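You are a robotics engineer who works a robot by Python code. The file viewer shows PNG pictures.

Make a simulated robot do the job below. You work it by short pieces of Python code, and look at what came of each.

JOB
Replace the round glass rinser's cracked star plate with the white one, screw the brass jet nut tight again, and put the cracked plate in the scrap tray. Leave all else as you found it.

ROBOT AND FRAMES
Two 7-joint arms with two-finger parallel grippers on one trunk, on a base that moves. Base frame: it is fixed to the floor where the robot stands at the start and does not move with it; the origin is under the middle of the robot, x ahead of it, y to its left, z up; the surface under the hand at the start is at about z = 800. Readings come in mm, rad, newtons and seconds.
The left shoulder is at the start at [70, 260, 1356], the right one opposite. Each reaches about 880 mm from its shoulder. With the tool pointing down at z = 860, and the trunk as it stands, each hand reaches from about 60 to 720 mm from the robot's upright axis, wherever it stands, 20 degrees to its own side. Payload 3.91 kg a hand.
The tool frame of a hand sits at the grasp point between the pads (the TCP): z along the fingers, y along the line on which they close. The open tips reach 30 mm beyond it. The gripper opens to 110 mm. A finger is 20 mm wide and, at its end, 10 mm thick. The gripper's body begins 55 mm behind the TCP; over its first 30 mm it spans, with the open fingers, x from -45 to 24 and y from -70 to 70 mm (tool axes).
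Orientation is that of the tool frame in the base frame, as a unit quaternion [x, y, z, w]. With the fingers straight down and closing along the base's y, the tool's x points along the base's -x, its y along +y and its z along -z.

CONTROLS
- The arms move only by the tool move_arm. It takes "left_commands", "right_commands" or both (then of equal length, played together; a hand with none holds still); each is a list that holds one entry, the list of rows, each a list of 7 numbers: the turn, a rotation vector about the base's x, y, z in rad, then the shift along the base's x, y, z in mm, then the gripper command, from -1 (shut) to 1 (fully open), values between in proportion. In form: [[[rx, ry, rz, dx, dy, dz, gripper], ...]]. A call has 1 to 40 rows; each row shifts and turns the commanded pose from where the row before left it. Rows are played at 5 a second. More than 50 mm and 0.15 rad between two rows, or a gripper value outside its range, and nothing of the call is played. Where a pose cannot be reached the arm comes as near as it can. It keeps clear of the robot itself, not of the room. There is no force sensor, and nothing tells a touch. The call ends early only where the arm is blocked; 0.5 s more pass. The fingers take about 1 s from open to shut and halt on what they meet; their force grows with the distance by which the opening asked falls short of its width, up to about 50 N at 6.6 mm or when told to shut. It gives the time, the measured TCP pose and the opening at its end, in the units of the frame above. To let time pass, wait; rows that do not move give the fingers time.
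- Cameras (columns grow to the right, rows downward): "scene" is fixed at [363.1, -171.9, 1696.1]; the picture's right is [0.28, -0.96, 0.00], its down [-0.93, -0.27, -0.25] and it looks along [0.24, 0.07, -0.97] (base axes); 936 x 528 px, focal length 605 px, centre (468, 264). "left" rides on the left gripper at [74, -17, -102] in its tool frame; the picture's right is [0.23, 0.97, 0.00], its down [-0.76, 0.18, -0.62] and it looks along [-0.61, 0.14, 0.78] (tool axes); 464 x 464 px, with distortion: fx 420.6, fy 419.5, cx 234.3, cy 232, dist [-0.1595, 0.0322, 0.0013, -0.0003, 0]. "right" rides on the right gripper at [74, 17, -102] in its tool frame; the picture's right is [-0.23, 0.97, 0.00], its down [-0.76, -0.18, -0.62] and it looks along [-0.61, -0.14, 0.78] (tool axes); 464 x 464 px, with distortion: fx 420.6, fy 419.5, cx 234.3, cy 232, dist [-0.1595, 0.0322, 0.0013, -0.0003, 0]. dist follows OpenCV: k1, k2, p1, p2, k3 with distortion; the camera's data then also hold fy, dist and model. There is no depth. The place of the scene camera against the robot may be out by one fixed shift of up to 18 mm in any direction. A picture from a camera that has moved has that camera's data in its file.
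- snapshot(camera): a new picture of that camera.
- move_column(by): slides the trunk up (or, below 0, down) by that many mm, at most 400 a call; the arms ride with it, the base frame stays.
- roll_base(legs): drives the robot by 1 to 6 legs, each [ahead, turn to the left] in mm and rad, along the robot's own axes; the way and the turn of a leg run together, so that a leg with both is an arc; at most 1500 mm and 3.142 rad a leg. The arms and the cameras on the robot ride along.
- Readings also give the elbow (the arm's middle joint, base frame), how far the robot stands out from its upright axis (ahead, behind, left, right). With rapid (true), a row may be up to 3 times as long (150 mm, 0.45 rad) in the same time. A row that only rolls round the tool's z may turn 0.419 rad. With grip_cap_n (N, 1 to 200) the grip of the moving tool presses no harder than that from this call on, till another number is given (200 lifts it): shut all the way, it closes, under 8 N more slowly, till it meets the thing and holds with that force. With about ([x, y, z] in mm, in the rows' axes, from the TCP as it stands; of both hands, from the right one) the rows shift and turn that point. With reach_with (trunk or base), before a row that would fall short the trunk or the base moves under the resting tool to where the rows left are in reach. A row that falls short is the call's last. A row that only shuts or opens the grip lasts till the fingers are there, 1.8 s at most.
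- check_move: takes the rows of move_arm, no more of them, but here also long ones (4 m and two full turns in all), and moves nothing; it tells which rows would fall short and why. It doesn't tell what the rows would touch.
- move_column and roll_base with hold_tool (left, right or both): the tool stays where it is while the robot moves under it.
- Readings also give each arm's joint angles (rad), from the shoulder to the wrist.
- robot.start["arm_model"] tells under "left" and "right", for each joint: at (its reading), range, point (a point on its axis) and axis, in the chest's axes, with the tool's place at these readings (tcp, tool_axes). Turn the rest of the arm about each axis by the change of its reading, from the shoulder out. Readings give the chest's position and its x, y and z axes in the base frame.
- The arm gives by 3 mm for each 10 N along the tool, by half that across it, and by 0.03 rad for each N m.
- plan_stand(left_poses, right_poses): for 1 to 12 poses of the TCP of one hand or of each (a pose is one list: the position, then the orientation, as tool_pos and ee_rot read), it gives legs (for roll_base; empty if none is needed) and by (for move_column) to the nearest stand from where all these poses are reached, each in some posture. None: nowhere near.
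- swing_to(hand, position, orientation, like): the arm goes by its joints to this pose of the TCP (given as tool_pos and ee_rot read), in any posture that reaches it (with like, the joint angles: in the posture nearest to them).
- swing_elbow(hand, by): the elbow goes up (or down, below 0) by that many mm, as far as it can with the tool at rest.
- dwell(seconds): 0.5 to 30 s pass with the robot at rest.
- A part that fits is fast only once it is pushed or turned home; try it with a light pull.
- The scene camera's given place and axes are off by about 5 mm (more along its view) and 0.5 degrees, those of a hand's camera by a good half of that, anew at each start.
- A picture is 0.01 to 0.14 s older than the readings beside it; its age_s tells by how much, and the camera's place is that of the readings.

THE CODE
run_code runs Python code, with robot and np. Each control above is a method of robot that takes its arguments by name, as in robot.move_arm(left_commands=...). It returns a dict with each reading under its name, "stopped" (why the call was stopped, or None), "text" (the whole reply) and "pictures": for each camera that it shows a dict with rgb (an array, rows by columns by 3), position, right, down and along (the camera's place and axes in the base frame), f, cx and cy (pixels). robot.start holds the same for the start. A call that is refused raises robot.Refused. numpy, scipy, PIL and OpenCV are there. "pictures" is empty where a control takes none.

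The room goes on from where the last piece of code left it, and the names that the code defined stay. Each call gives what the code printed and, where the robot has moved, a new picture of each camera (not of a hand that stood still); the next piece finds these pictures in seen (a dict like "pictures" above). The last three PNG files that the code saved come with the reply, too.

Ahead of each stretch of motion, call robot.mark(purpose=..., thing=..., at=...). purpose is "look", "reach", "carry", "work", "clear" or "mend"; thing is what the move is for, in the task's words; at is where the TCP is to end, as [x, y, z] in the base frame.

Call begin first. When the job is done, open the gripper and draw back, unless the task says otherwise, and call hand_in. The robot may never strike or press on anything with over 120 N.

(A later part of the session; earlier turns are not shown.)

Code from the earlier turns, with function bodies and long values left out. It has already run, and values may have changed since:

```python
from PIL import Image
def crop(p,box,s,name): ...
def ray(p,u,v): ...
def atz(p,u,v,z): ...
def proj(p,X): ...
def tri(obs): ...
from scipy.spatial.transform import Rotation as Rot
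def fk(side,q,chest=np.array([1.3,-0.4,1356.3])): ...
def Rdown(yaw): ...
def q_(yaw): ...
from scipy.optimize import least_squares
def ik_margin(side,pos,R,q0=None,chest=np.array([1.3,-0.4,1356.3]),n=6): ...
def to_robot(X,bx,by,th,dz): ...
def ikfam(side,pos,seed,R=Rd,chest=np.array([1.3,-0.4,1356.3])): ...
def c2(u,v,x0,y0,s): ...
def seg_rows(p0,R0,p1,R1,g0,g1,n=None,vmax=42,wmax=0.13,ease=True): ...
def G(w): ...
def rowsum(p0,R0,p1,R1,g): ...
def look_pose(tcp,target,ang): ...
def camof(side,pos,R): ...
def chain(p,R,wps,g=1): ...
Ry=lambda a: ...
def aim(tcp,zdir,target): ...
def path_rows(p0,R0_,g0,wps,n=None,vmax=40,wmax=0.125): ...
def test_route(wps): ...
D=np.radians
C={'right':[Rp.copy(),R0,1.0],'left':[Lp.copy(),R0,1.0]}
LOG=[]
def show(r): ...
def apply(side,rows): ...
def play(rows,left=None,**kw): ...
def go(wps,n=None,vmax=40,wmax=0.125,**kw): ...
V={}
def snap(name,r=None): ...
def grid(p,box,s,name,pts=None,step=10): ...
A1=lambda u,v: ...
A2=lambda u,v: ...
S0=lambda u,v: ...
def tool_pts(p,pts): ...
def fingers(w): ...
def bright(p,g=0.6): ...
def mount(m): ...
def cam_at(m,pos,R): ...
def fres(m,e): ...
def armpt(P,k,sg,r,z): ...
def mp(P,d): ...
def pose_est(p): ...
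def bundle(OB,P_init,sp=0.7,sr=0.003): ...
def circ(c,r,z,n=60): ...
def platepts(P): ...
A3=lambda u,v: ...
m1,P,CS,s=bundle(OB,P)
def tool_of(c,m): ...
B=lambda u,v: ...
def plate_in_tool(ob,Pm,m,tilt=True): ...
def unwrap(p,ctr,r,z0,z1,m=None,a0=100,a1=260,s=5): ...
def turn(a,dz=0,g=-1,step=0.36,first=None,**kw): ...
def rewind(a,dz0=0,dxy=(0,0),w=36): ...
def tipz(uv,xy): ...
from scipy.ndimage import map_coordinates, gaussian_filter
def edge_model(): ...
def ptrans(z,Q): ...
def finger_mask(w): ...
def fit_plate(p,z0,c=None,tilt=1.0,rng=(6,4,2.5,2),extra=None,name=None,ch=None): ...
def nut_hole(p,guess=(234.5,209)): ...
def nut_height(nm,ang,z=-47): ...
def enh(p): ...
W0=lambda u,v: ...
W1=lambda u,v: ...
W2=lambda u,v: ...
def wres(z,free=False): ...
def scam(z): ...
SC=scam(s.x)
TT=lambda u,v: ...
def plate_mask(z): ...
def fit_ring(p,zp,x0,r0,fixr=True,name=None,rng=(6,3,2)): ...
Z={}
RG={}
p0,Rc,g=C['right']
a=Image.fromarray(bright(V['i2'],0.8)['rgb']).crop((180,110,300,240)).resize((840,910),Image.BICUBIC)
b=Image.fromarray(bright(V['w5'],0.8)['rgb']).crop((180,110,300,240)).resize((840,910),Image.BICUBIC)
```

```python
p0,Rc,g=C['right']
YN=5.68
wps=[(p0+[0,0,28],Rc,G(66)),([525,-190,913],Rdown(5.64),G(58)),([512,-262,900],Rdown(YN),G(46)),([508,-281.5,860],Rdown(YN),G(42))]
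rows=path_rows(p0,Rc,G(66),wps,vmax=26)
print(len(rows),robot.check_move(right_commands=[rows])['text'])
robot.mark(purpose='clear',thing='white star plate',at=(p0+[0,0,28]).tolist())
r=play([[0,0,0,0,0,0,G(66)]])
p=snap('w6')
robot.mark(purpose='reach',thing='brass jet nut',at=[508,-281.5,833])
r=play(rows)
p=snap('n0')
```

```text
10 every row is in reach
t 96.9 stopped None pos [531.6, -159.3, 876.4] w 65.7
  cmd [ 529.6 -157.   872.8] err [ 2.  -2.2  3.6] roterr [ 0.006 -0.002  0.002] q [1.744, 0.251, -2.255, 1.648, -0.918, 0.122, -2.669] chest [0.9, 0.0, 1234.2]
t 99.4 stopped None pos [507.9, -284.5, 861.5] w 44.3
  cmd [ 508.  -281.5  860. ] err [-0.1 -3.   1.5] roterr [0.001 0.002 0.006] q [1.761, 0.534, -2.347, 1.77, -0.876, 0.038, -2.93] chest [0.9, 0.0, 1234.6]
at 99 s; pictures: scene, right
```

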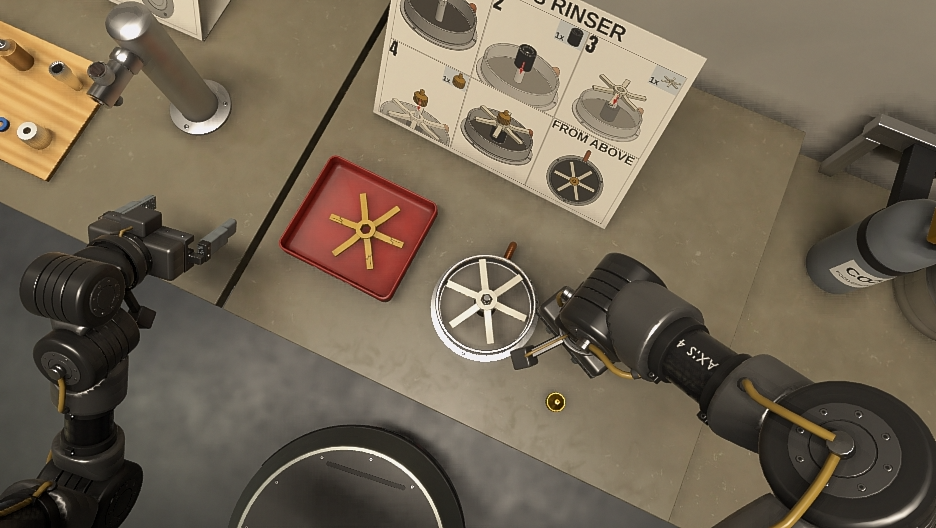

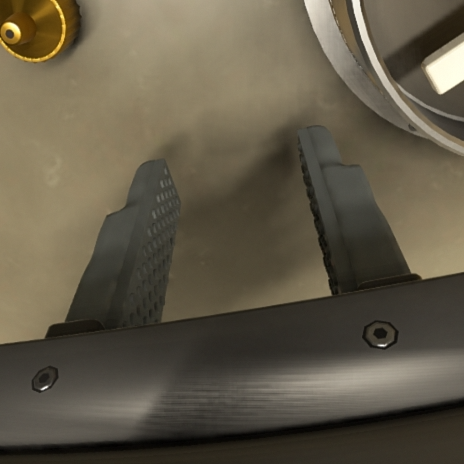

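```python
Z['w6']=fit_plate(V['w6'],Z['w5'],tilt=1e4);RG['w6']=fit_ring(V['w6'],Z['w6'],[0.5,0,-68],68.7)
hs={}
for nm,gs in (('h1',(234.5,200.5)),('n0',None),('i2',(44,292)),('j0',(62,242)),('w3',(70,254))):
    if gs is None:
        gs=proj(cam_at(m1,*pose_est(V[nm])),[509,-282,830])[0]
    I=gaussian_filter(V[nm]['rgb'][...,0].astype(float),1.0);u,v=np.round(gs).astype(int);k=3 if nm!='n0' else 5
    sub=I[v-k:v+k+1,u-k:u+k+1];j=np.unravel_index(sub.argmin(),sub.shape);v+=j[0]-k;u+=j[1]-k
    k=5 if nm in('h1','n0') else 2
    yy,xx=np.mgrid[v-k:v+k+1,u-k:u+k+1];sub=V[nm]['rgb'][v-k:v+k+1,u-k:u+k+1,0].astype(float);w=np.clip((np.percentile(sub,75)+sub.min())/2-sub,0,15)*(np.hypot(yy-v,xx-u)<=k+.3)
    hs[nm]=((xx*w).sum()/w.sum(),(yy*w).sum()/w.sum())
print(hs)
NT,e=tri([(cam_at(m1,*pose_est(V[n])),*uv) for n,uv in hs.items()]);print(NT,e)
tp,tR=pose_est(V['n0']);print('tool',tp,'cmd',C['right'][0])
for zt in (828,830,832): print(zt,atz(cam_at(m1,tp,tR),*hs['n0'],zt)-tp, atz(cam_at(m1,*pose_est(V['h1'])),*hs['h1'],zt))
grid(V['n0'],(170,70,300,200),8,'b1.png',[hs['n0']])
```

```text
fit [ -1.25   0.79 -25.8 ] ang 60.29 tilt [-0. -0.] n 141 med 0.8
   ring [ -1.13   0.52 -68.32  68.7 ] n 37 med 0.11 minus plate [  0.11  -0.27 -42.52]
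{'h1': (np.float64(234.73466476462198), np.float64(200.3281027104137)), 'n0': (np.float64(247.80327868852459), np.float64(169.9016393442623)), 'i2': (np.float64(42.87619047619047), np.float64(292.18095238095236)), 'j0': (np.float64(62.010989010989015), np.float64(243.82967032967034)), 'w3': (np.float64(69.3409090909091), np.float64(254.54545454545453))}
[ 510.23465035 -281.56210712  830.8883406 ] [array([3.2, 4.3]), array([-4.1, -5.4]), array([1. , 1.2]), array([0.6, 0.3]), array([-0.6, -0.3])]
tool [ 508.60799958 -284.12997596  862.16356451] cmd [ 508.  -281.5  860. ]
828 [  5.39812117   0.80645863 -34.16356451] [ 509.80327115 -282.4928981   828.        ]
830 [  4.56354877   1.60779988 -32.16356451] [ 508.86524545 -281.51397895  830.        ]
832 [  3.72897638   2.40914113 -30.16356451] [ 507.92721975 -280.53505979  832.        ]
at 99 s; pictures: b1.png
```

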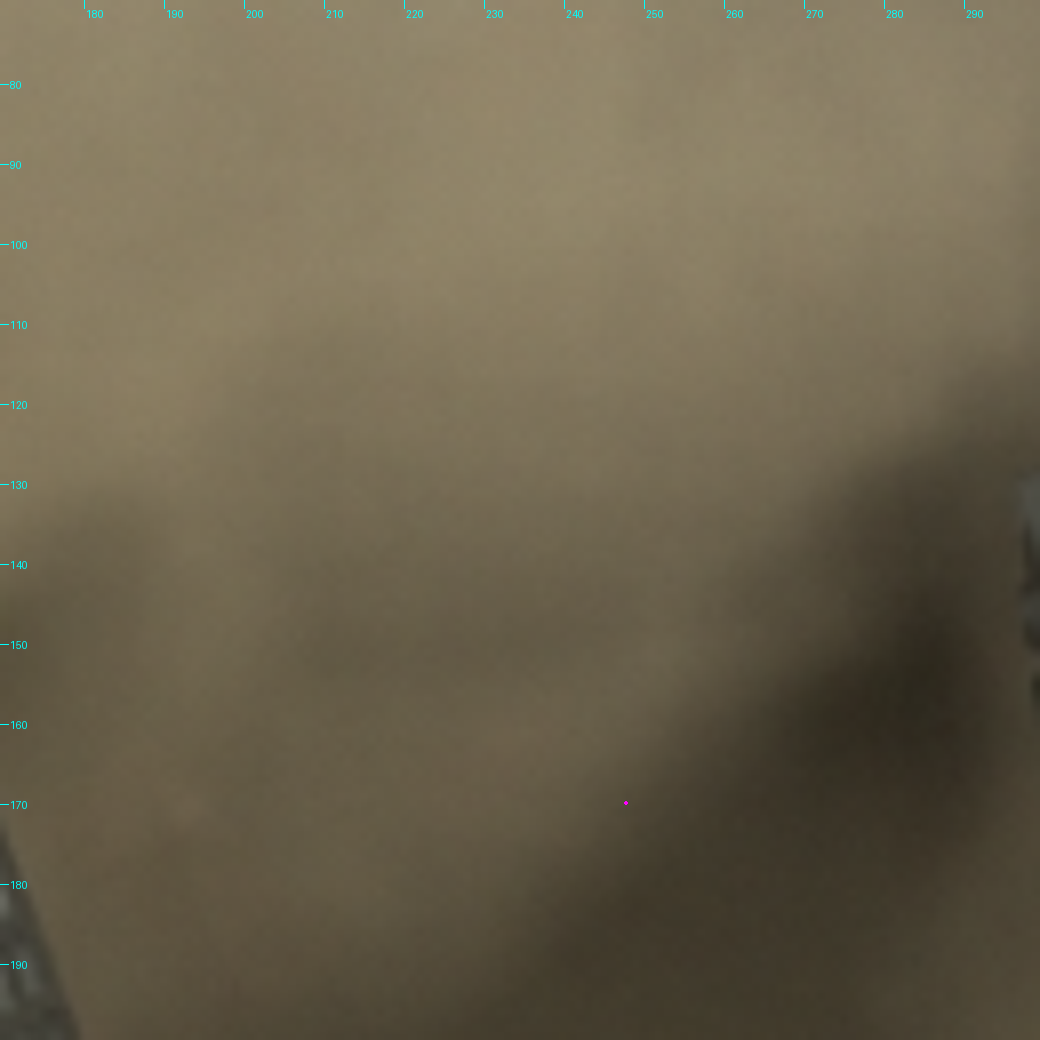

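```python
s1=robot.snapshot(camera='scene');print(s1.get('clock'))
sp=s1['pictures']['scene']
grid(sp,(420,240,620,440),5,'b0.png')
p=snap('n1')
a=Image.fromarray(V['w6']['rgb']).resize((696,696),Image.BICUBIC);b=Image.fromarray(V['n1']['rgb']).resize((696,696),Image.BICUBIC)
Image.fromarray(np.hstack([a,b])).save('bb.png')
grid(bright(p,0.8),(0,0,100,80),10,'b1.png')
print(atz(SC,556,402,818),atz(SC,562,343,818))
print(np.array(rows)[:,3:].round(1)); print(LOG[-1]['text'])
```

```text
None
[ 424.68358964 -295.73343907  818.        ] [ 509.43932467 -282.52335117  818.        ]
[[  0.    0.   12.7   0.2]
 [  0.    0.   14.1   0.2]
 [ -1.6 -12.1   9.5   0.1]
 [ -3.6 -25.    3.8   0. ]
 [ -4.3 -25.   -2.   -0. ]
 [ -4.5 -24.6  -4.6  -0.1]
 [ -3.4 -17.7  -6.1  -0.2]
 [ -2.1 -10.5 -12.1  -0.2]
 [ -1.3  -6.5 -16.2  -0.2]
 [ -0.7  -3.  -12.   -0.2]]
clock: 99.4
left_tool_pos: [500.0, 270.0, 921.2]
left_ee_rot: [-0.001, 0.93, 0.001, 0.366]
left_gripper_width: 109.8
left_joint angles: [0.086, 0.026, -0.017, 2.286, 0.117, -1.621, -0.084]
left_elbow: [132.2, 269.0, 859.9]
right_tool_pos: [507.9, -284.5, 861.5]
right_ee_rot: [0.294, 0.956, 0.0, -0.001]
right_gripper_width: 44.3
right_joint angles: [1.761, 0.534, -2.347, 1.77, -0.876, 0.038, -2.93]
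right_elbow: [407.1, -435.5, 1277.1]
right joints allow a turn about the tool's z of: [6.109, 0.0]
trunk travel left (down, up): [-746.0, 194.0]
robot x, y, heading: [-0.1, 1.3, 0.0]
stands out: [560.0, 284.0, 340.0, 516.0]
chest position: [0.9, 0.0, 1234.6]
chest axes: [[1.0, 0.0, -0.0002], [0.0, 1.0, 0.0002], [0.0002, -0.0002, 1.0]]
at 99 s; pictures: b0.png, bb.png, b1.png
```

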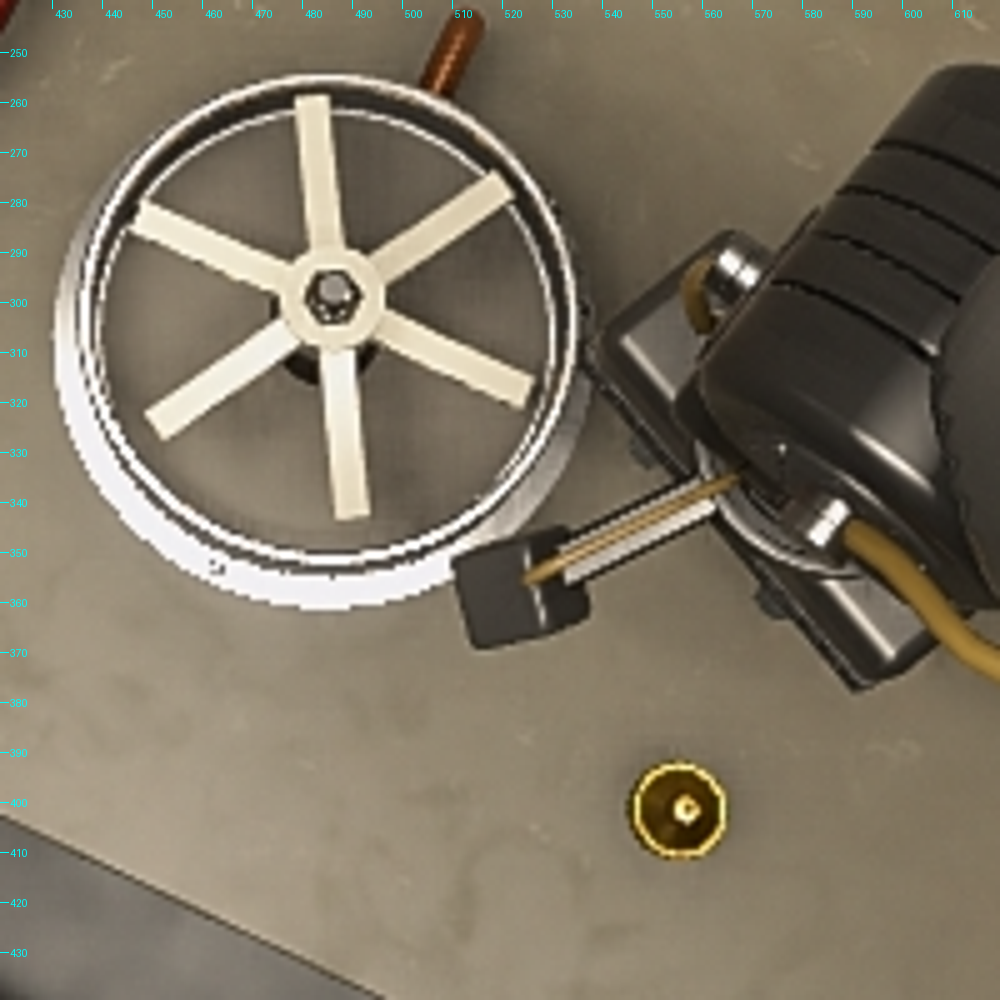

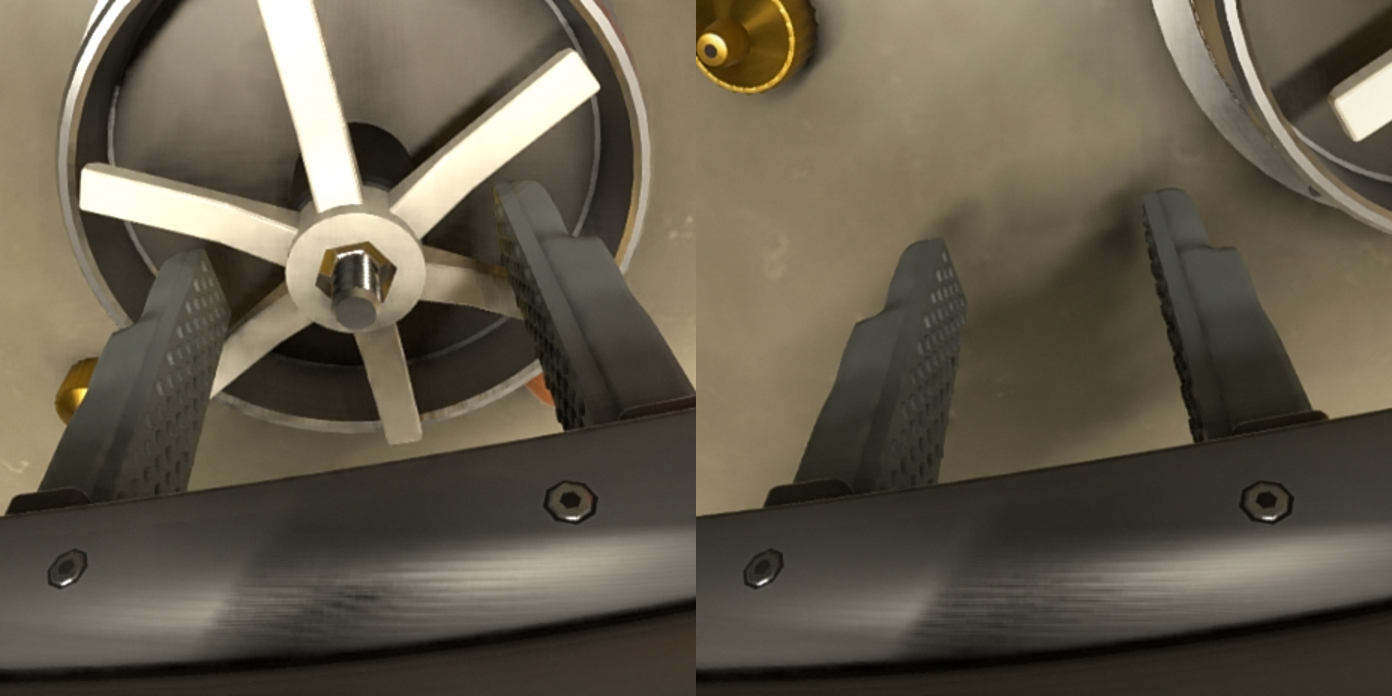

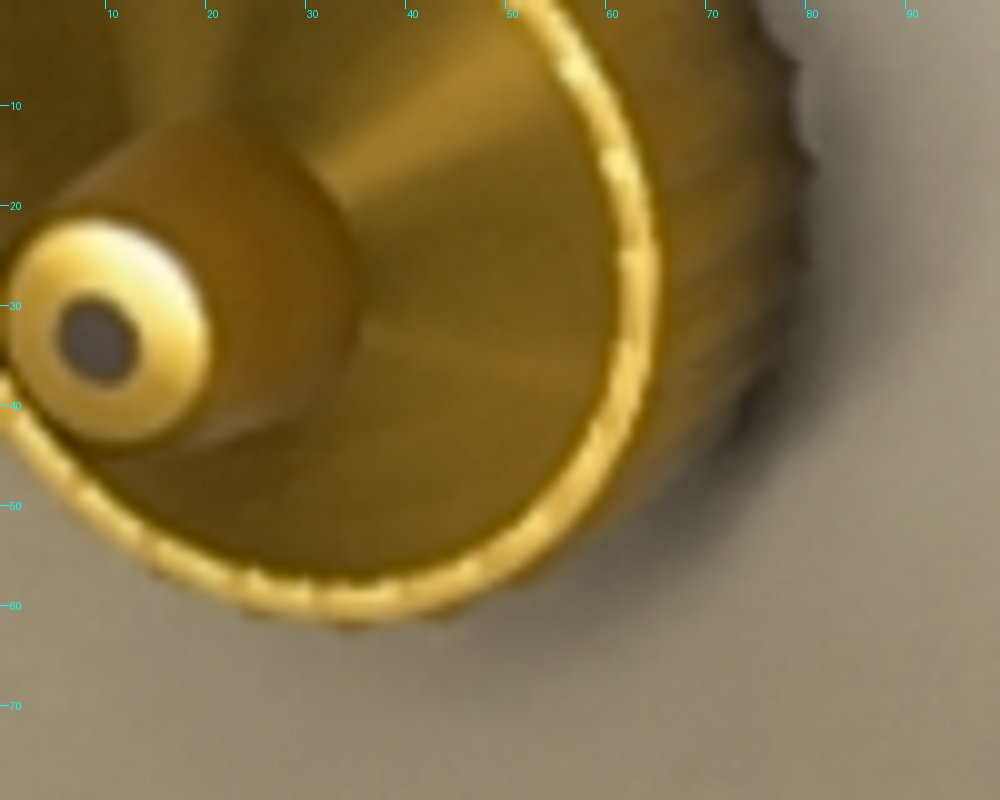

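```python
cn=cam_at(m1,*pose_est(V['n1']))
N1=atz(cn,9.2,33.6,830.5);print(N1,atz(SC,557,401.2,830.5),tri([(cn,9.2,33.6),(SC,557,401.2)]))
YN=5.58
HOV=np.array([N1[0]-0.6,N1[1]+1.0,866])
p0,Rc,g=C['right']
wps=[([492,-284,876],Rdown(5.66),G(46)),([442,-293,879],Rdown(5.6),G(46)),(HOV,Rdown(YN),G(46))]
rows=path_rows(p0,Rc,G(46),wps,vmax=20)
ck=robot.check_move(right_commands=[rows+[[0,0,0,0,0,-33,G(46)]]])['text'];print(len(rows),ck)
if 'every row' in ck:
    robot.mark(purpose='mend',thing='brass jet nut',at=[float(HOV[0]),float(HOV[1]),834])
    r=play(rows);p=snap('n2')
```

```text
[ 425.07256985 -295.46605655  830.5       ] [ 425.27080551 -295.10682547  830.5       ] (array([ 425.24693167, -295.02908656,  831.30110736]), [array([-0. , -0.2]), array([ 0., -0.])])
7 every row is in reach
t 101.5 stopped None pos [425.7, -296.1, 870.0] w 47.2
  cmd [ 424.5 -294.5  866. ] err [ 1.2 -1.6  4. ] roterr [-0.001 -0.002  0.007] q [1.714, 0.705, -2.231, 2.084, -1.018, -0.168, -2.721] chest [-0.5, 0.2, 1236.0]
at 102 s; pictures: scene, right
```

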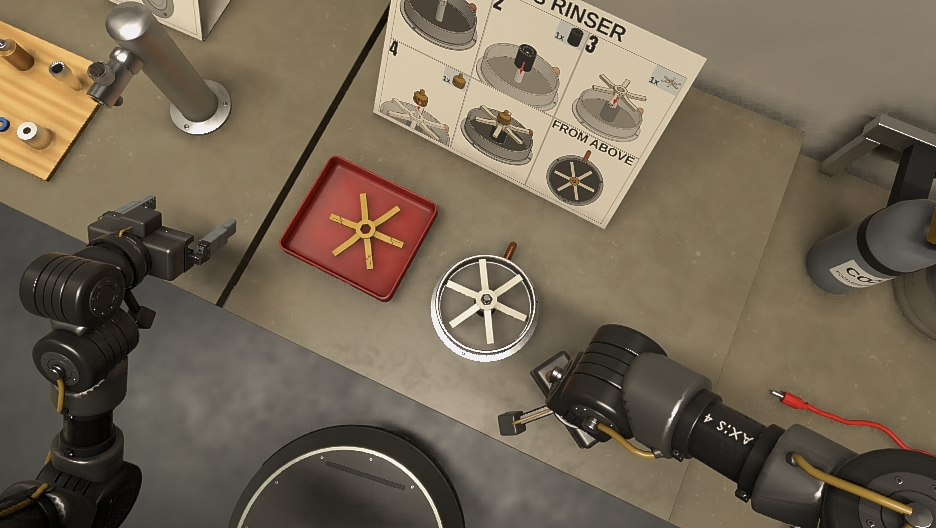

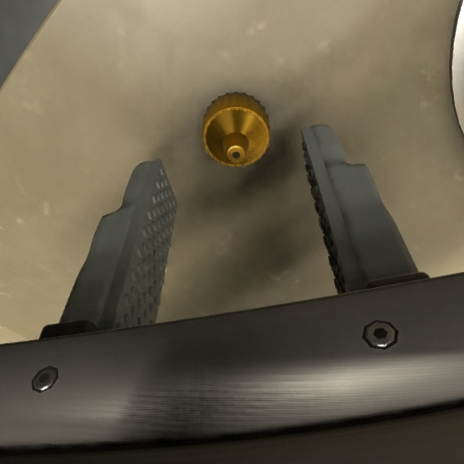

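```python
def hole(p,gs,k=5,srch=4):
    I=gaussian_filter(p['rgb'][...,0].astype(float),1.2);u,v=np.round(gs).astype(int)
    sub=I[v-srch:v+srch+1,u-srch:u+srch+1];j=np.unravel_index(sub.argmin(),sub.shape);v+=j[0]-srch;u+=j[1]-srch
    yy,xx=np.mgrid[v-k:v+k+1,u-k:u+k+1];sub=p['rgb'][v-k:v+k+1,u-k:u+k+1,0].astype(float);w=np.clip((np.percentile(sub,75)+sub.min())/2-sub,0,15)*(np.hypot(yy-v,xx-u)<=k+.3)
    return ((xx*w).sum()/w.sum(),(yy*w).sum()/w.sum())
h2=hole(V['n2'],(236,155),srch=2);tp,tR=pose_est(V['n2']);c2_=cam_at(m1,tp,tR)
N2,e=tri([(cn,9.2,33.6),(c2_,*h2)]);print(h2,N2,e,'tool',tp,'diff',N2-tp)
# nut pose from its own outline: top rim circle + hole
def fit_nut(p,x0,r0,dz,fixr=True,name=None,hk=5):
    c=cam_at(m1,[0,0,0],Rdown(0));x=np.array(list(x0)+[r0],float)
    h=hole(p,proj(c,x[:3])[0],k=hk,srch=3)
    I=gaussian_filter(p['rgb'][...,:2].astype(float).mean(2),0.5)
    A=np.radians(np.arange(0,360,5.));U=np.c_[np.cos(A),np.sin(A),0*A]
    for R_ in (3,2,1.5):
        uv=proj(c,x[:3]+[0,0,-dz]+x[3]*U); tg=np.roll(uv,-1,0)-np.roll(uv,1,0);tg/=np.linalg.norm(tg,axis=1)[:,None]; n=np.c_[tg[:,1],-tg[:,0]]
        t=np.arange(-R_,R_+.01,0.1); S_=uv[:,None]+t[None,:,None]*n[:,None]
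        f=lambda d:map_coordinates(I,[S_[...,1]+d*n[:,1:2],S_[...,0]+d*n[:,0:1]],order=3,mode='nearest')
        g=f(0)-0.5*(f(-2)+f(2)); j=g.argmax(1); ok=(g.max(1)>5)&(j>0)&(j<len(t)-1)&(np.linalg.norm(uv-h,axis=1)>20)
        tgt=S_[np.arange(len(uv)),j]
        s=least_squares(lambda x:np.r_[((proj(c,x[:3]+[0,0,-dz]+x[3]*U[ok])-tgt[ok])*n[ok]).sum(1),(proj(c,x[:3])[0]-h)*2,(x[3]-r0)*1e3 if fixr else (x[2]-x0[2])*1e3],x,loss='soft_l1',f_scale=0.4); x=s.x
    print('  nut',x.round(2),'n',ok.sum(),'med',np.median(np.abs(s.fun)).round(2),'hole',np.round(h,2),s.fun[-3:-1].round(1))
    if name: grid(p,(170,80,300,235),7,name,tgt[ok])
    return x
for nm in ('b3','d1','f0','f1'):
    t=tipz(nut_hole(V[nm]),Z[nm][:2]+[0.25,0]);print(nm,t.round(2),end='');fit_nut(V[nm],t,12.5,13.3,fixr=False,name='b0.png')
t=Rot.from_euler('z',-YN).apply(N2-tp);print(t)
fit_nut(V['n2'],t,12.5,13.3,fixr=False,name='b1.png')
```

```text
(np.float64(235.71506352087115), np.float64(154.76950998185117)) [ 425.32397083 -295.15301667  831.46598808] [array([-0.2,  0.4]), array([ 0.2, -0.4])] tool [ 425.79744719 -296.18427635  869.54457675] diff [ -0.47347636   1.03125968 -38.07858867]
b3 [-0.34 -0.19 -4.71]  nut [-0.38 -0.04 -4.71 13.08] n 50 med 0.4 hole [234.66 209.41] [ 0.8 -0.4]
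d1 [-0.73 -0.17 -5.22]  nut [-1.18  0.24 -5.22 12.82] n 51 med 0.43 hole [234.4  207.17] [ 1.9 -2.5]
f0 [-0.41 -0.16 -4.5 ]  nut [-0.51  0.   -4.5  13.06] n 52 med 0.53 hole [234.68 209.68] [ 0.9 -0.9]
f1 [-0.4  -0.21 -4.41]  nut [-0.88  0.29 -4.41 12.83] n 49 med 0.48 hole [234.53 209.83] [ 2.5 -3.2]
[ -1.02802604   0.48045693 -38.07858867]
  nut [ -1.35   0.52 -38.08  12.31] n 56 med 0.1 hole [235.72 154.77] [ 0.3 -2.4]
at 102 s; pictures: b0.png, b1.png
```

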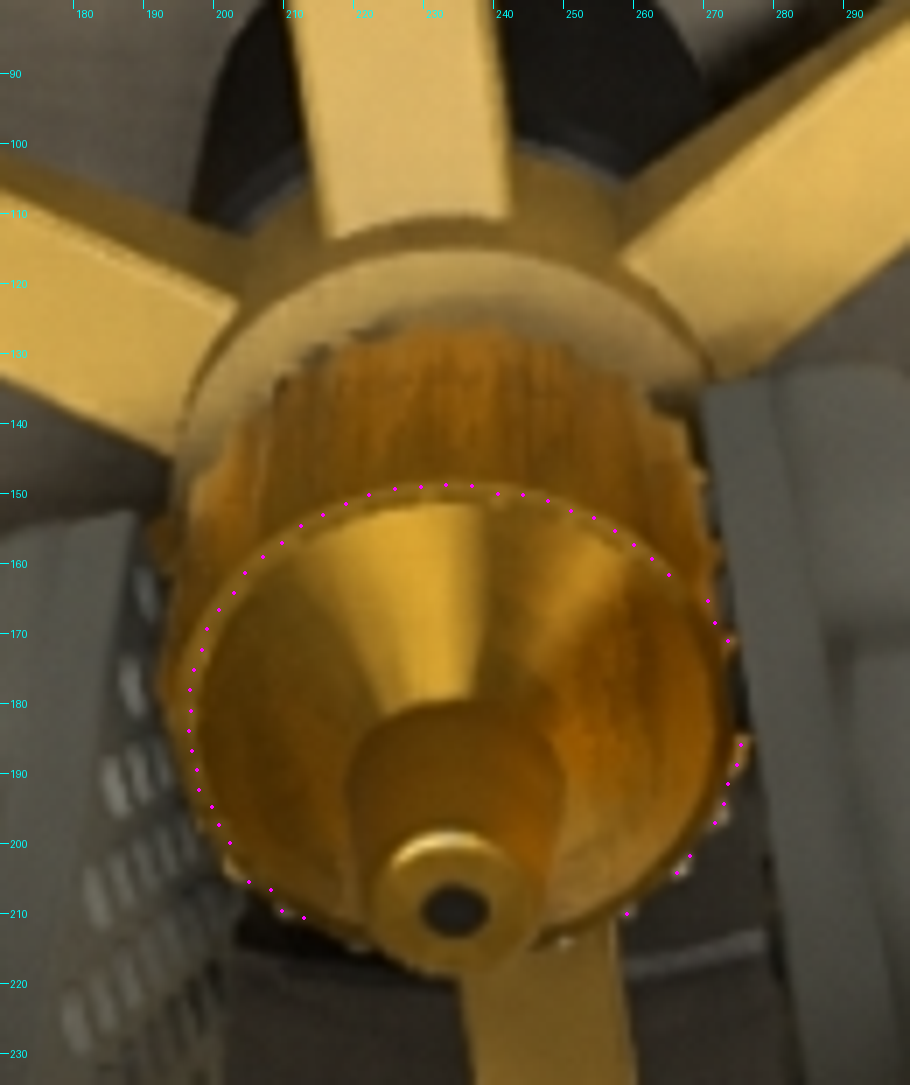

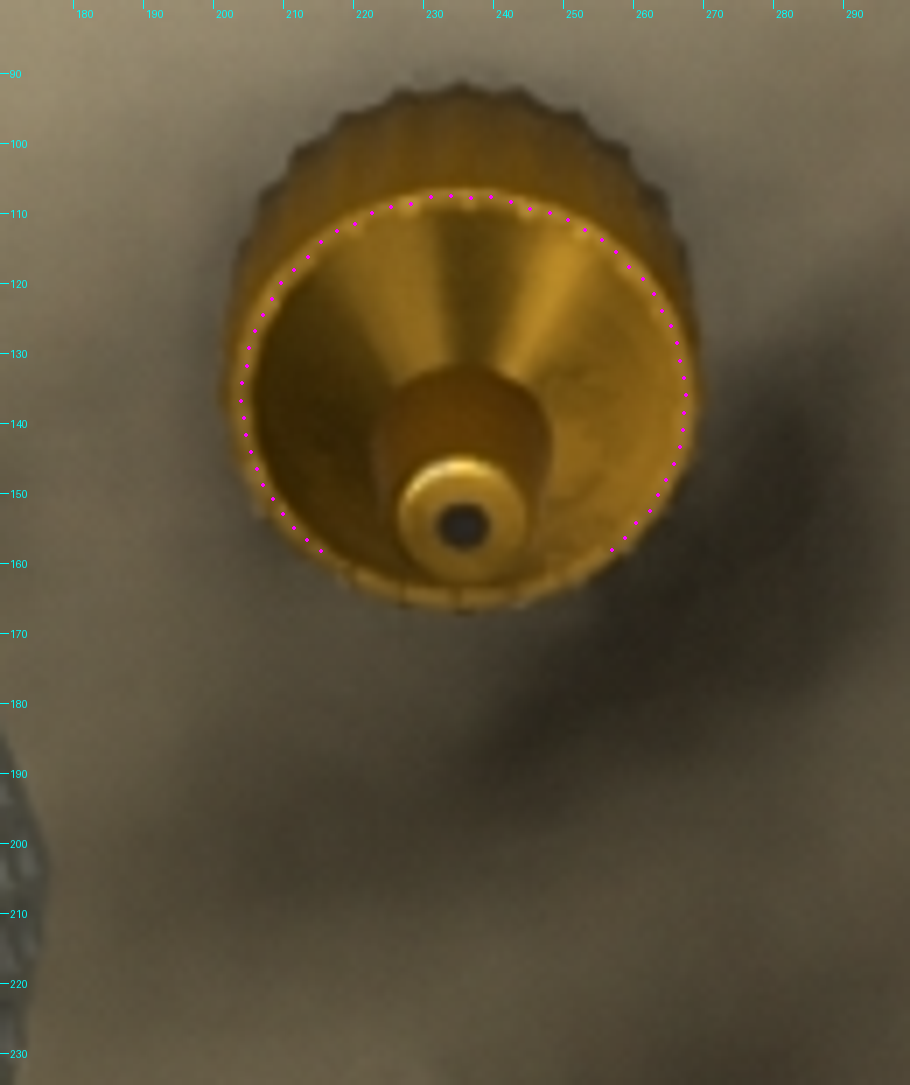

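```python
robot.mark(purpose='reach',thing='brass jet nut',at=[424.2,-293.8,832.6])
p0,Rc,g=C['right']
r=go([(p0+[-0.3,0.7,-33.4],Rc,G(36))],n=5)
p=snap('n3')
r=play([[0,0,0,0,0,0,-1]],grip_cap_n=200)
p=snap('n4')
```

```text
t 103.4 stopped None pos [425.3, -293.9, 835.5] w 37.6
  cmd [ 424.2 -293.8  832.6] err [ 1.1 -0.1  2.9] roterr [0.001 0.002 0.007] q [1.628, 0.684, -2.238, 2.019, -0.974, -0.213, -2.763] chest [-0.5, 0.1, 1236.0]
t 103.9 stopped None pos [425.3, -293.9, 835.5] w 26.5
  cmd [ 424.2 -293.8  832.6] err [ 1.1 -0.1  2.9] roterr [0.001 0.002 0.007] q [1.628, 0.684, -2.236, 2.019, -0.974, -0.213, -2.763] chest [-0.6, 0.1, 1236.0]
at 104 s; pictures: scene, right
```

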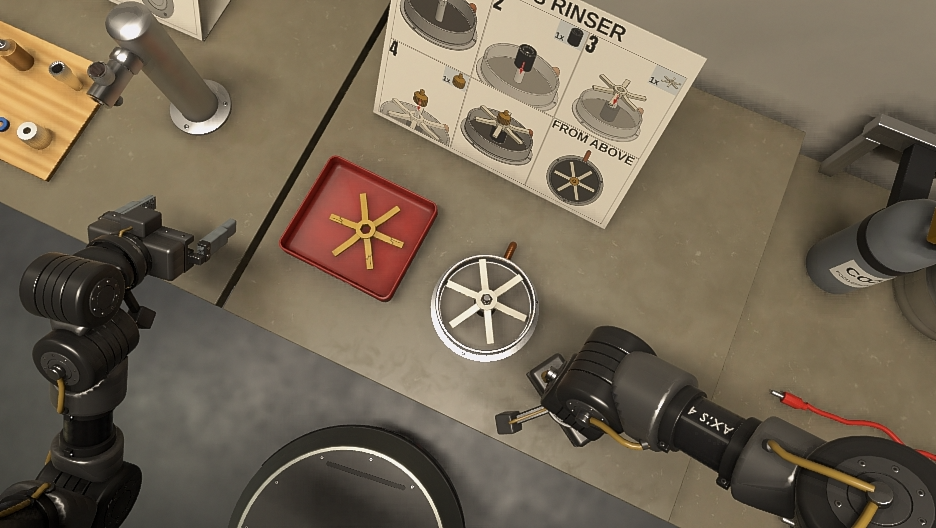

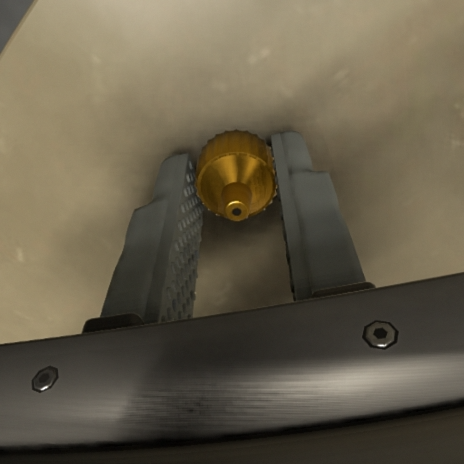

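```python
for nm in ('n3','n4','g1','h0','f1','b3'): print(nm,np.round(hole(V[nm],(235,209),srch=5),2),V[nm]['w'],pose_est(V[nm])[0].round(1))
ims=[Image.fromarray(bright(V[nm],0.8)['rgb']).crop((180,110,290,230)).resize((660,720),Image.BICUBIC) for nm in ('f1','h0','n4')]
Image.fromarray(np.hstack(ims)).save('bb.png')
h4=hole(V['n4'],(235,209),srch=5)
c=cam_at(m1,[0,0,0],Rdown(0))
zt=831.0-pose_est(V['n4'])[0][2]
print(zt,atz(c,*h4,zt))
```

```text
n3 [233.79 211.72] 37.6 [ 425.4 -294.2  834.9]
n4 [236.27 211.5 ] 26.5 [ 425.4 -294.2  835. ]
g1 [234.83 208.2 ] 26.3 [ 531.9 -157.3  904.4]
h0 [234.82 208.19] 26.3 [ 509.7 -282.8  837.6]
f1 [234.53 209.83] 26.2 [ 532.5 -158.2  897.8]
b3 [234.66 209.41] 26.6 [ 532.2 -157.9  893.5]
-3.9821091789865477 [ 0.0272344   0.23150126 -3.98210918]
at 104 s; pictures: bb.png
```

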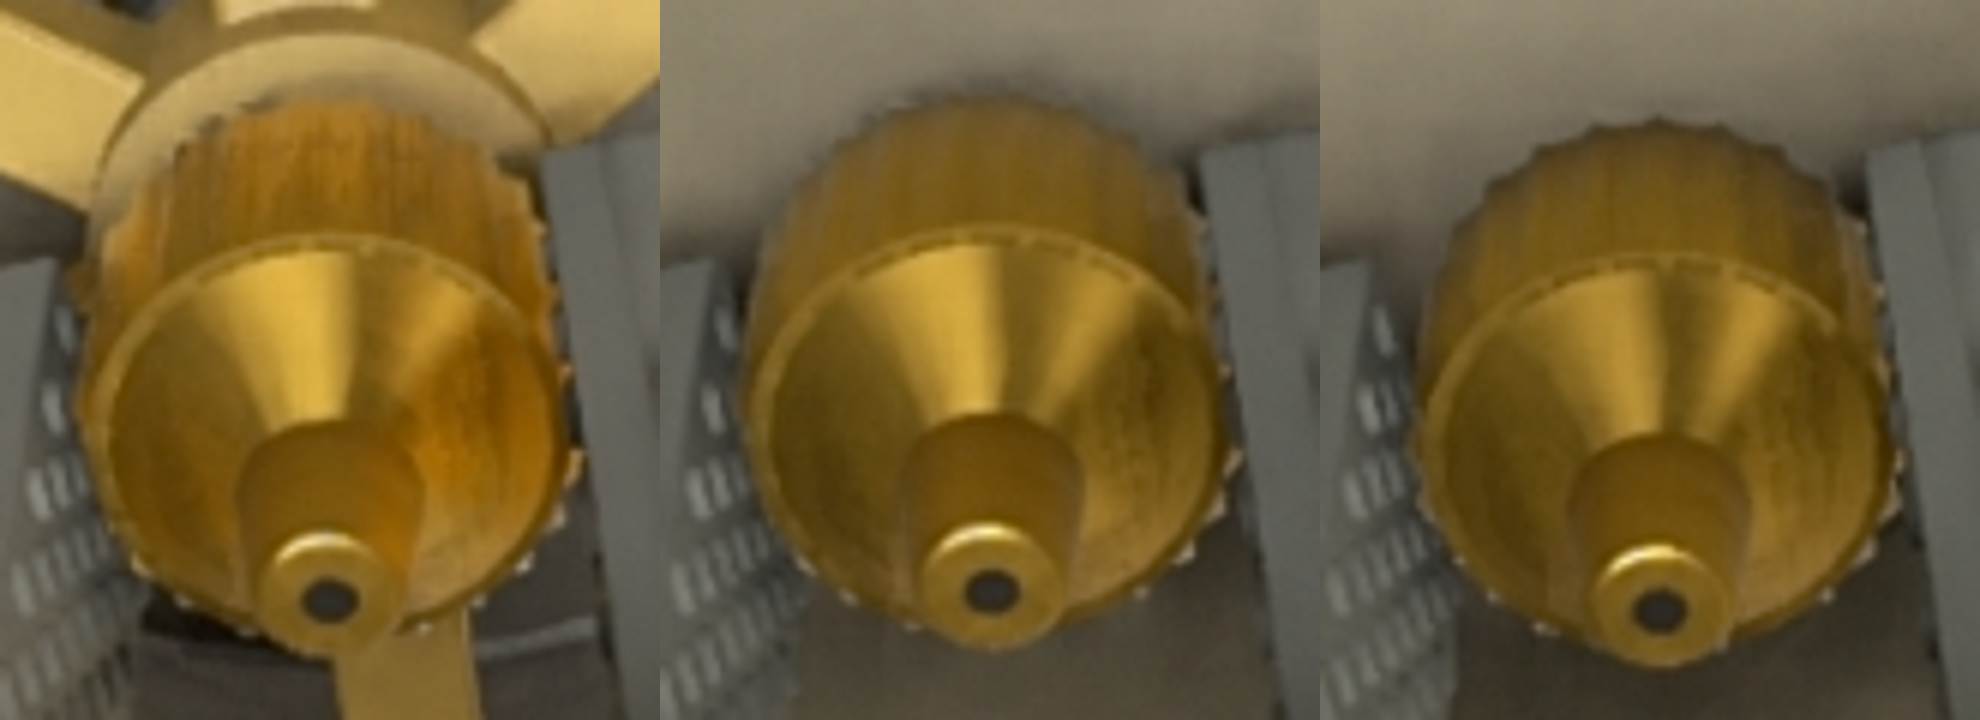

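```python
p0,Rc,g=C['right']
YT=5.85
robot.mark(purpose='carry',thing='brass jet nut',at=[530.2,-157.3,897])
wps=[(p0+[0,0,20],Rc,-1),([452,-262,900],Rdown(5.65),-1),([505,-190,921],Rdown(5.79),-1),([527,-161,918],Rdown(YT-0.01),-1),([530.2,-157.3,909],Rdown(YT),-1)]
rows=path_rows(p0,Rc,-1,wps,vmax=27)
ck=robot.check_move(right_commands=[rows])['text'];print(len(rows),ck)
if 'every row' in ck:
    r=play(rows);p=snap('t0')
```

```text
11 every row is in reach
t 106.7 stopped None pos [532.2, -158.6, 910.9] w 26.5
  cmd [ 530.2 -157.3  909. ] err [ 2.  -1.3  1.9] roterr [ 0.002 -0.002  0.008] q [1.749, 0.297, -2.117, 1.674, -1.063, 0.119, -2.925] chest [-0.6, 0.2, 1236.0]
at 107 s; pictures: scene, right
```

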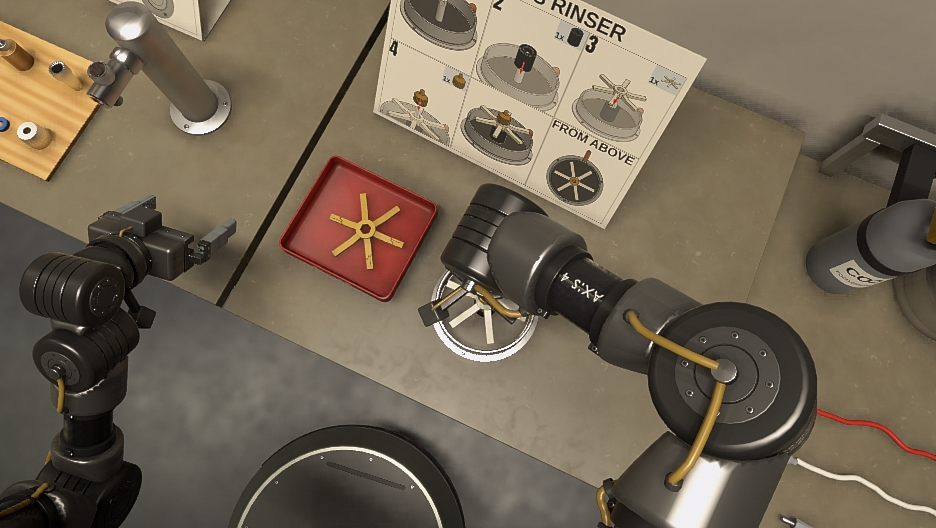

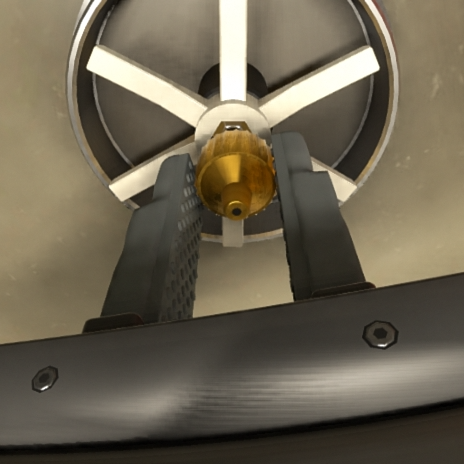

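```python
Z['t0']=fit_plate(V['t0'],[0,0,-62,D(47),0,0],tilt=1e4);RG['t0']=fit_ring(V['t0'],Z['t0'],Z['t0'][:3]+[0,0,-42],68.7,name='b0.png')
print(hole(V['t0'],(236,211)))
```

```text
fit [ -0.46  -1.08 -60.9 ] ang 46.42 tilt [-0. -0.] n 127 med 0.3
   ring [  -0.56   -1.12 -103.28   68.7 ] n 54 med 0.1 minus plate [ -0.11  -0.04 -42.38]
(np.float64(236.2624466571835), np.float64(211.47297297297297))
at 107 s; pictures: b0.png
```

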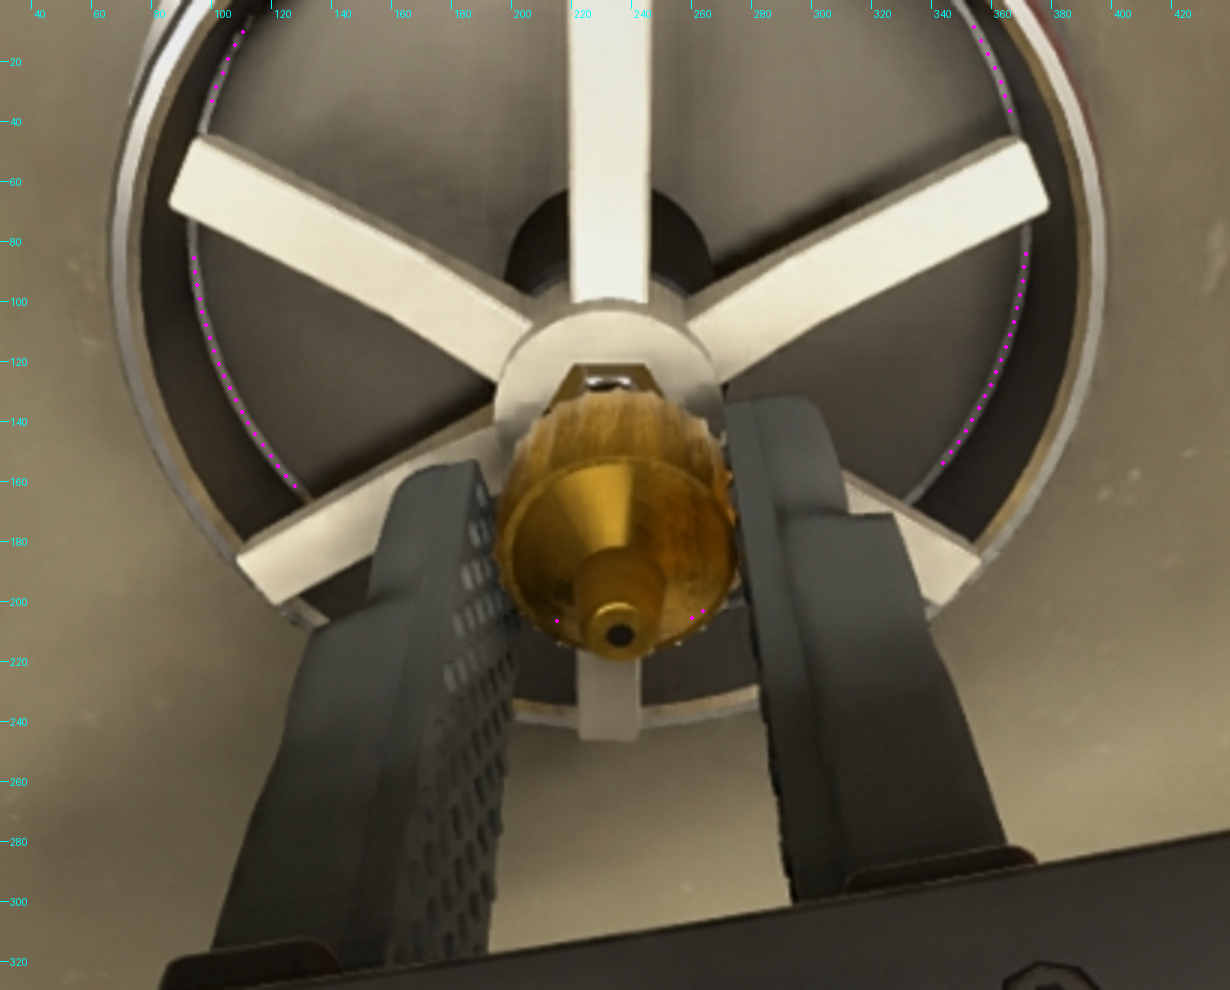

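```python
r=play([[0,0,0,-0.8,-0.7,-1.5,-1],[0,0,0,-0.2,-0.2,-4,-1],[0,0,0,0,0,-4.5,-1],[0,0,0,0,0,-3.5,-1]])
p=snap('t1')
```

```text
t 107.8 stopped None pos [531.3, -157.6, 900.5] w 26.5
  cmd [ 529.2 -158.2  895.5] err [2.1 0.6 5. ] roterr [0.002 0.002 0.008] q [1.728, 0.297, -2.122, 1.665, -1.049, 0.105, -2.932] chest [-0.7, 1.8, 1237.0]
at 108 s; pictures: scene, right
```

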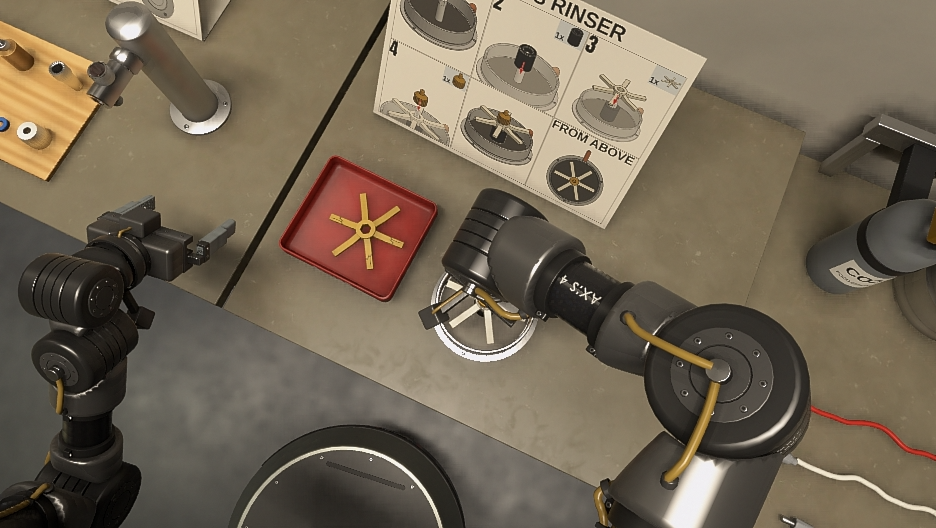

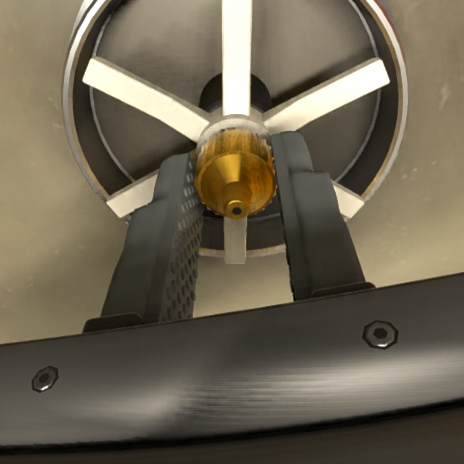

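```python
def state(nm,ang,zz,name=None):
    Z[nm]=fit_plate(V[nm],[0,0,zz,D(ang),0,0],tilt=1e4);RG[nm]=fit_ring(V[nm],Z[nm],Z[nm][:3]+[0,0,-42],68.7,name=name)
    h=hole(V[nm],(235.5,210),srch=5);t=tipz(h,RG[nm][:2]);print('  ',nm,'hole',np.round(h,2),'tip',t.round(2),'tip above ring',(t[2]-RG[nm][2]).round(2))
for nm,a,zz in (('b3',29.8,-43.4),('d0',27,-45.3),('e0',27,-45.8),('f0',27,-47.3),('g0',27,-49.3),('t1',46.4,-49)): state(nm,a,zz)
grid(V['t1'],(130,60,360,290),4,'b1.png',step=20)
```

```text
fit [ -0.55   0.01 -43.41] ang 29.78 tilt [ 0. -0.] n 134 med 0.39
   ring [ -0.29  -0.07 -85.39  68.7 ] n 50 med 0.1 minus plate [  0.26  -0.08 -41.98]
   b3 hole [234.66 209.41] tip [-0.32 -0.18 -4.73] tip above ring 80.66
fit [ -1.01  -0.03 -45.34] ang 27.12 tilt [-0. -0.] n 131 med 0.38
   ring [ -1.01  -0.06 -87.34  68.7 ] n 49 med 0.09 minus plate [ -0.    -0.03 -41.99]
   d0 hole [234.45 207.1 ] tip [-1.02 -0.08 -4.93] tip above ring 82.41
fit [ -1.22  -0.04 -45.75] ang 26.98 tilt [-0. -0.] n 129 med 0.3
   ring [ -0.9   -0.05 -87.66  68.7 ] n 50 med 0.09 minus plate [  0.32  -0.01 -41.9 ]
   e0 hole [233.99 208.06] tip [-0.94 -0.24 -4.59] tip above ring 83.07
fit [ -0.63  -0.04 -47.35] ang 26.82 tilt [-0. -0.] n 131 med 0.32
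   ring [ -0.63  -0.07 -89.36  68.7 ] n 50 med 0.1 minus plate [  0.    -0.03 -42.01]
   f0 hole [234.68 209.68] tip [-0.64 -0.1  -4.12] tip above ring 85.24
fit [ -0.95   0.02 -49.33] ang 26.81 tilt [ 0. -0.] n 129 med 0.31
   ring [ -0.81   0.13 -91.29  68.7 ] n 52 med 0.09 minus plate [  0.14   0.11 -41.96]
   g0 hole [234.22 207.44] tip [-0.88 -0.19 -4.97] tip above ring 86.32
fit [  1.52  -0.29 -50.72] ang 46.48 tilt [-0. -0.] n 135 med 0.5
   ring [  1.56  -0.52 -93.19  68.7 ] n 53 med 0.12 minus plate [  0.04  -0.23 -42.47]
   t1 hole [236.34 210.77] tip [ 1.65 -0.12 -6.66] tip above ring 86.53
at 108 s; pictures: b1.png
```

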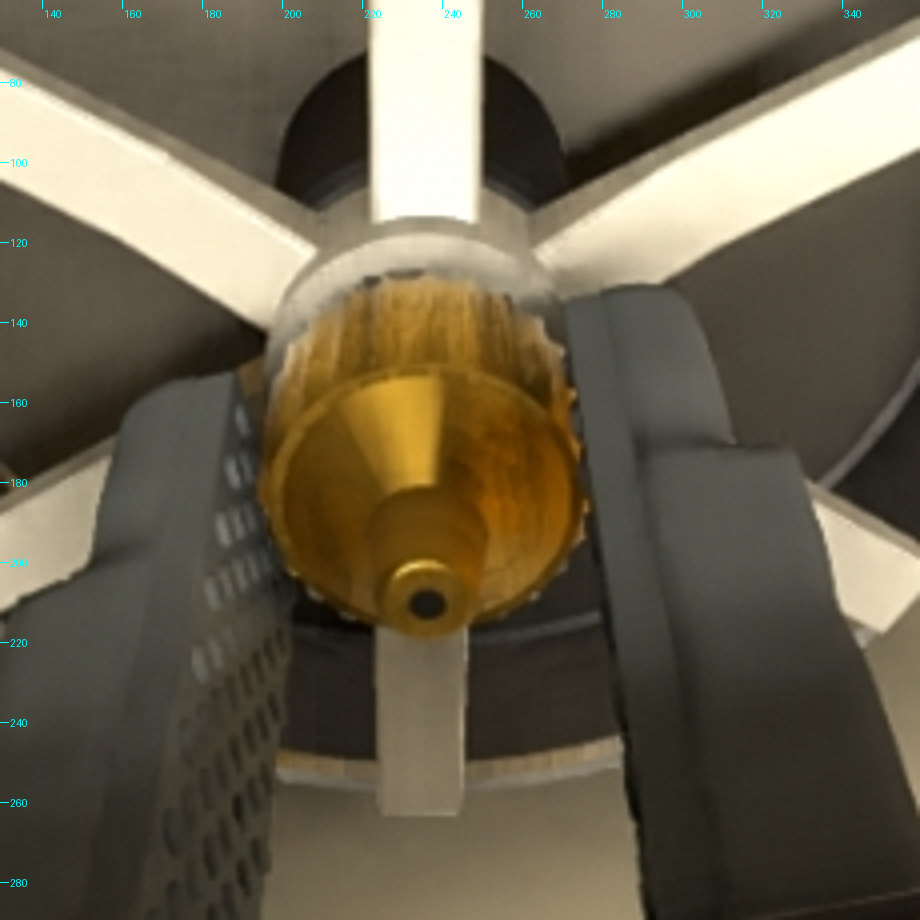

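```python
robot.mark(purpose='work',thing='brass jet nut',at=[530.3,-157.4,890])
YAW=5.85
def screw(a,dz,ecc,axis,step=0.36,g=-1):
    global YAW
    rows=turn(a,dz,g=g,step=step); p=C['right'][0][:2].copy()
    e=lambda y:Rot.from_euler('z',y).apply([ecc[0],ecc[1],0])[:2]
    ax0=p+e(YAW); y=YAW
    for w in rows:
        y+=w[2]; f=min(1,abs(y-YAW)/2.5)
        q=ax0+(np.array(axis)-ax0)*f-e(y); w[3],w[4]=float(q[0]-p[0]),float(q[1]-p[1]); p=q
    YAW=y
    return rows
rows=screw(-5.8,-1.0,(1.5,-0.2),(530.3,-157.5))
ck=robot.check_move(right_commands=[rows])['text'];print(ck)
if 'every row' in ck:
    r=play(rows);p=snap('u1')
else: YAW=5.85
```

```text
every row is in reach
t 112.0 stopped None pos [529.2, -157.8, 899.5] w 26.4
  cmd [ 528.8 -157.4  894.5] err [ 0.4 -0.4  5. ] roterr [ 0.    -0.002 -0.   ] q [1.59, 0.347, -1.874, 1.628, -1.272, -0.002, 2.794] chest [0.8, -0.4, 1236.7]
at 112 s; pictures: scene, right
```

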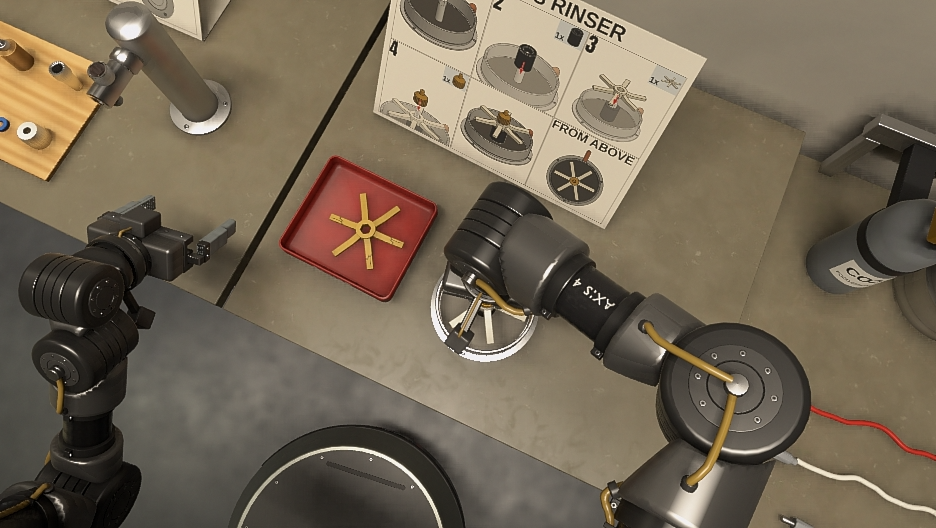

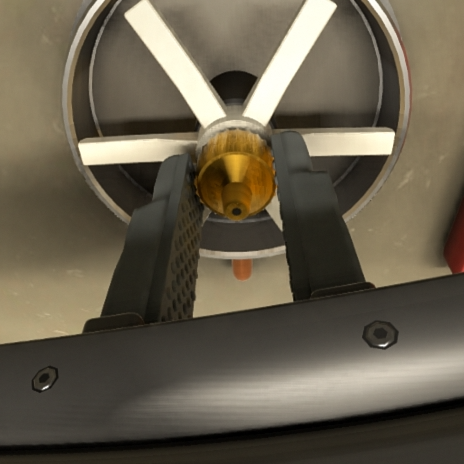

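```python
state('u1',19,-49)
grid(V['u1'],(130,60,360,290),4,'b1.png',step=20)
```

```text
fit [  1.54  -0.36 -49.59] ang 18.97 tilt [-0. -0.] n 127 med 0.5
   ring [  1.2   -0.15 -91.79  68.7 ] n 58 med 0.09 minus plate [ -0.34   0.21 -42.2 ]
   u1 hole [236.16 211.21] tip [ 1.21 -0.08 -5.83] tip above ring 85.96
at 112 s; pictures: b1.png
```

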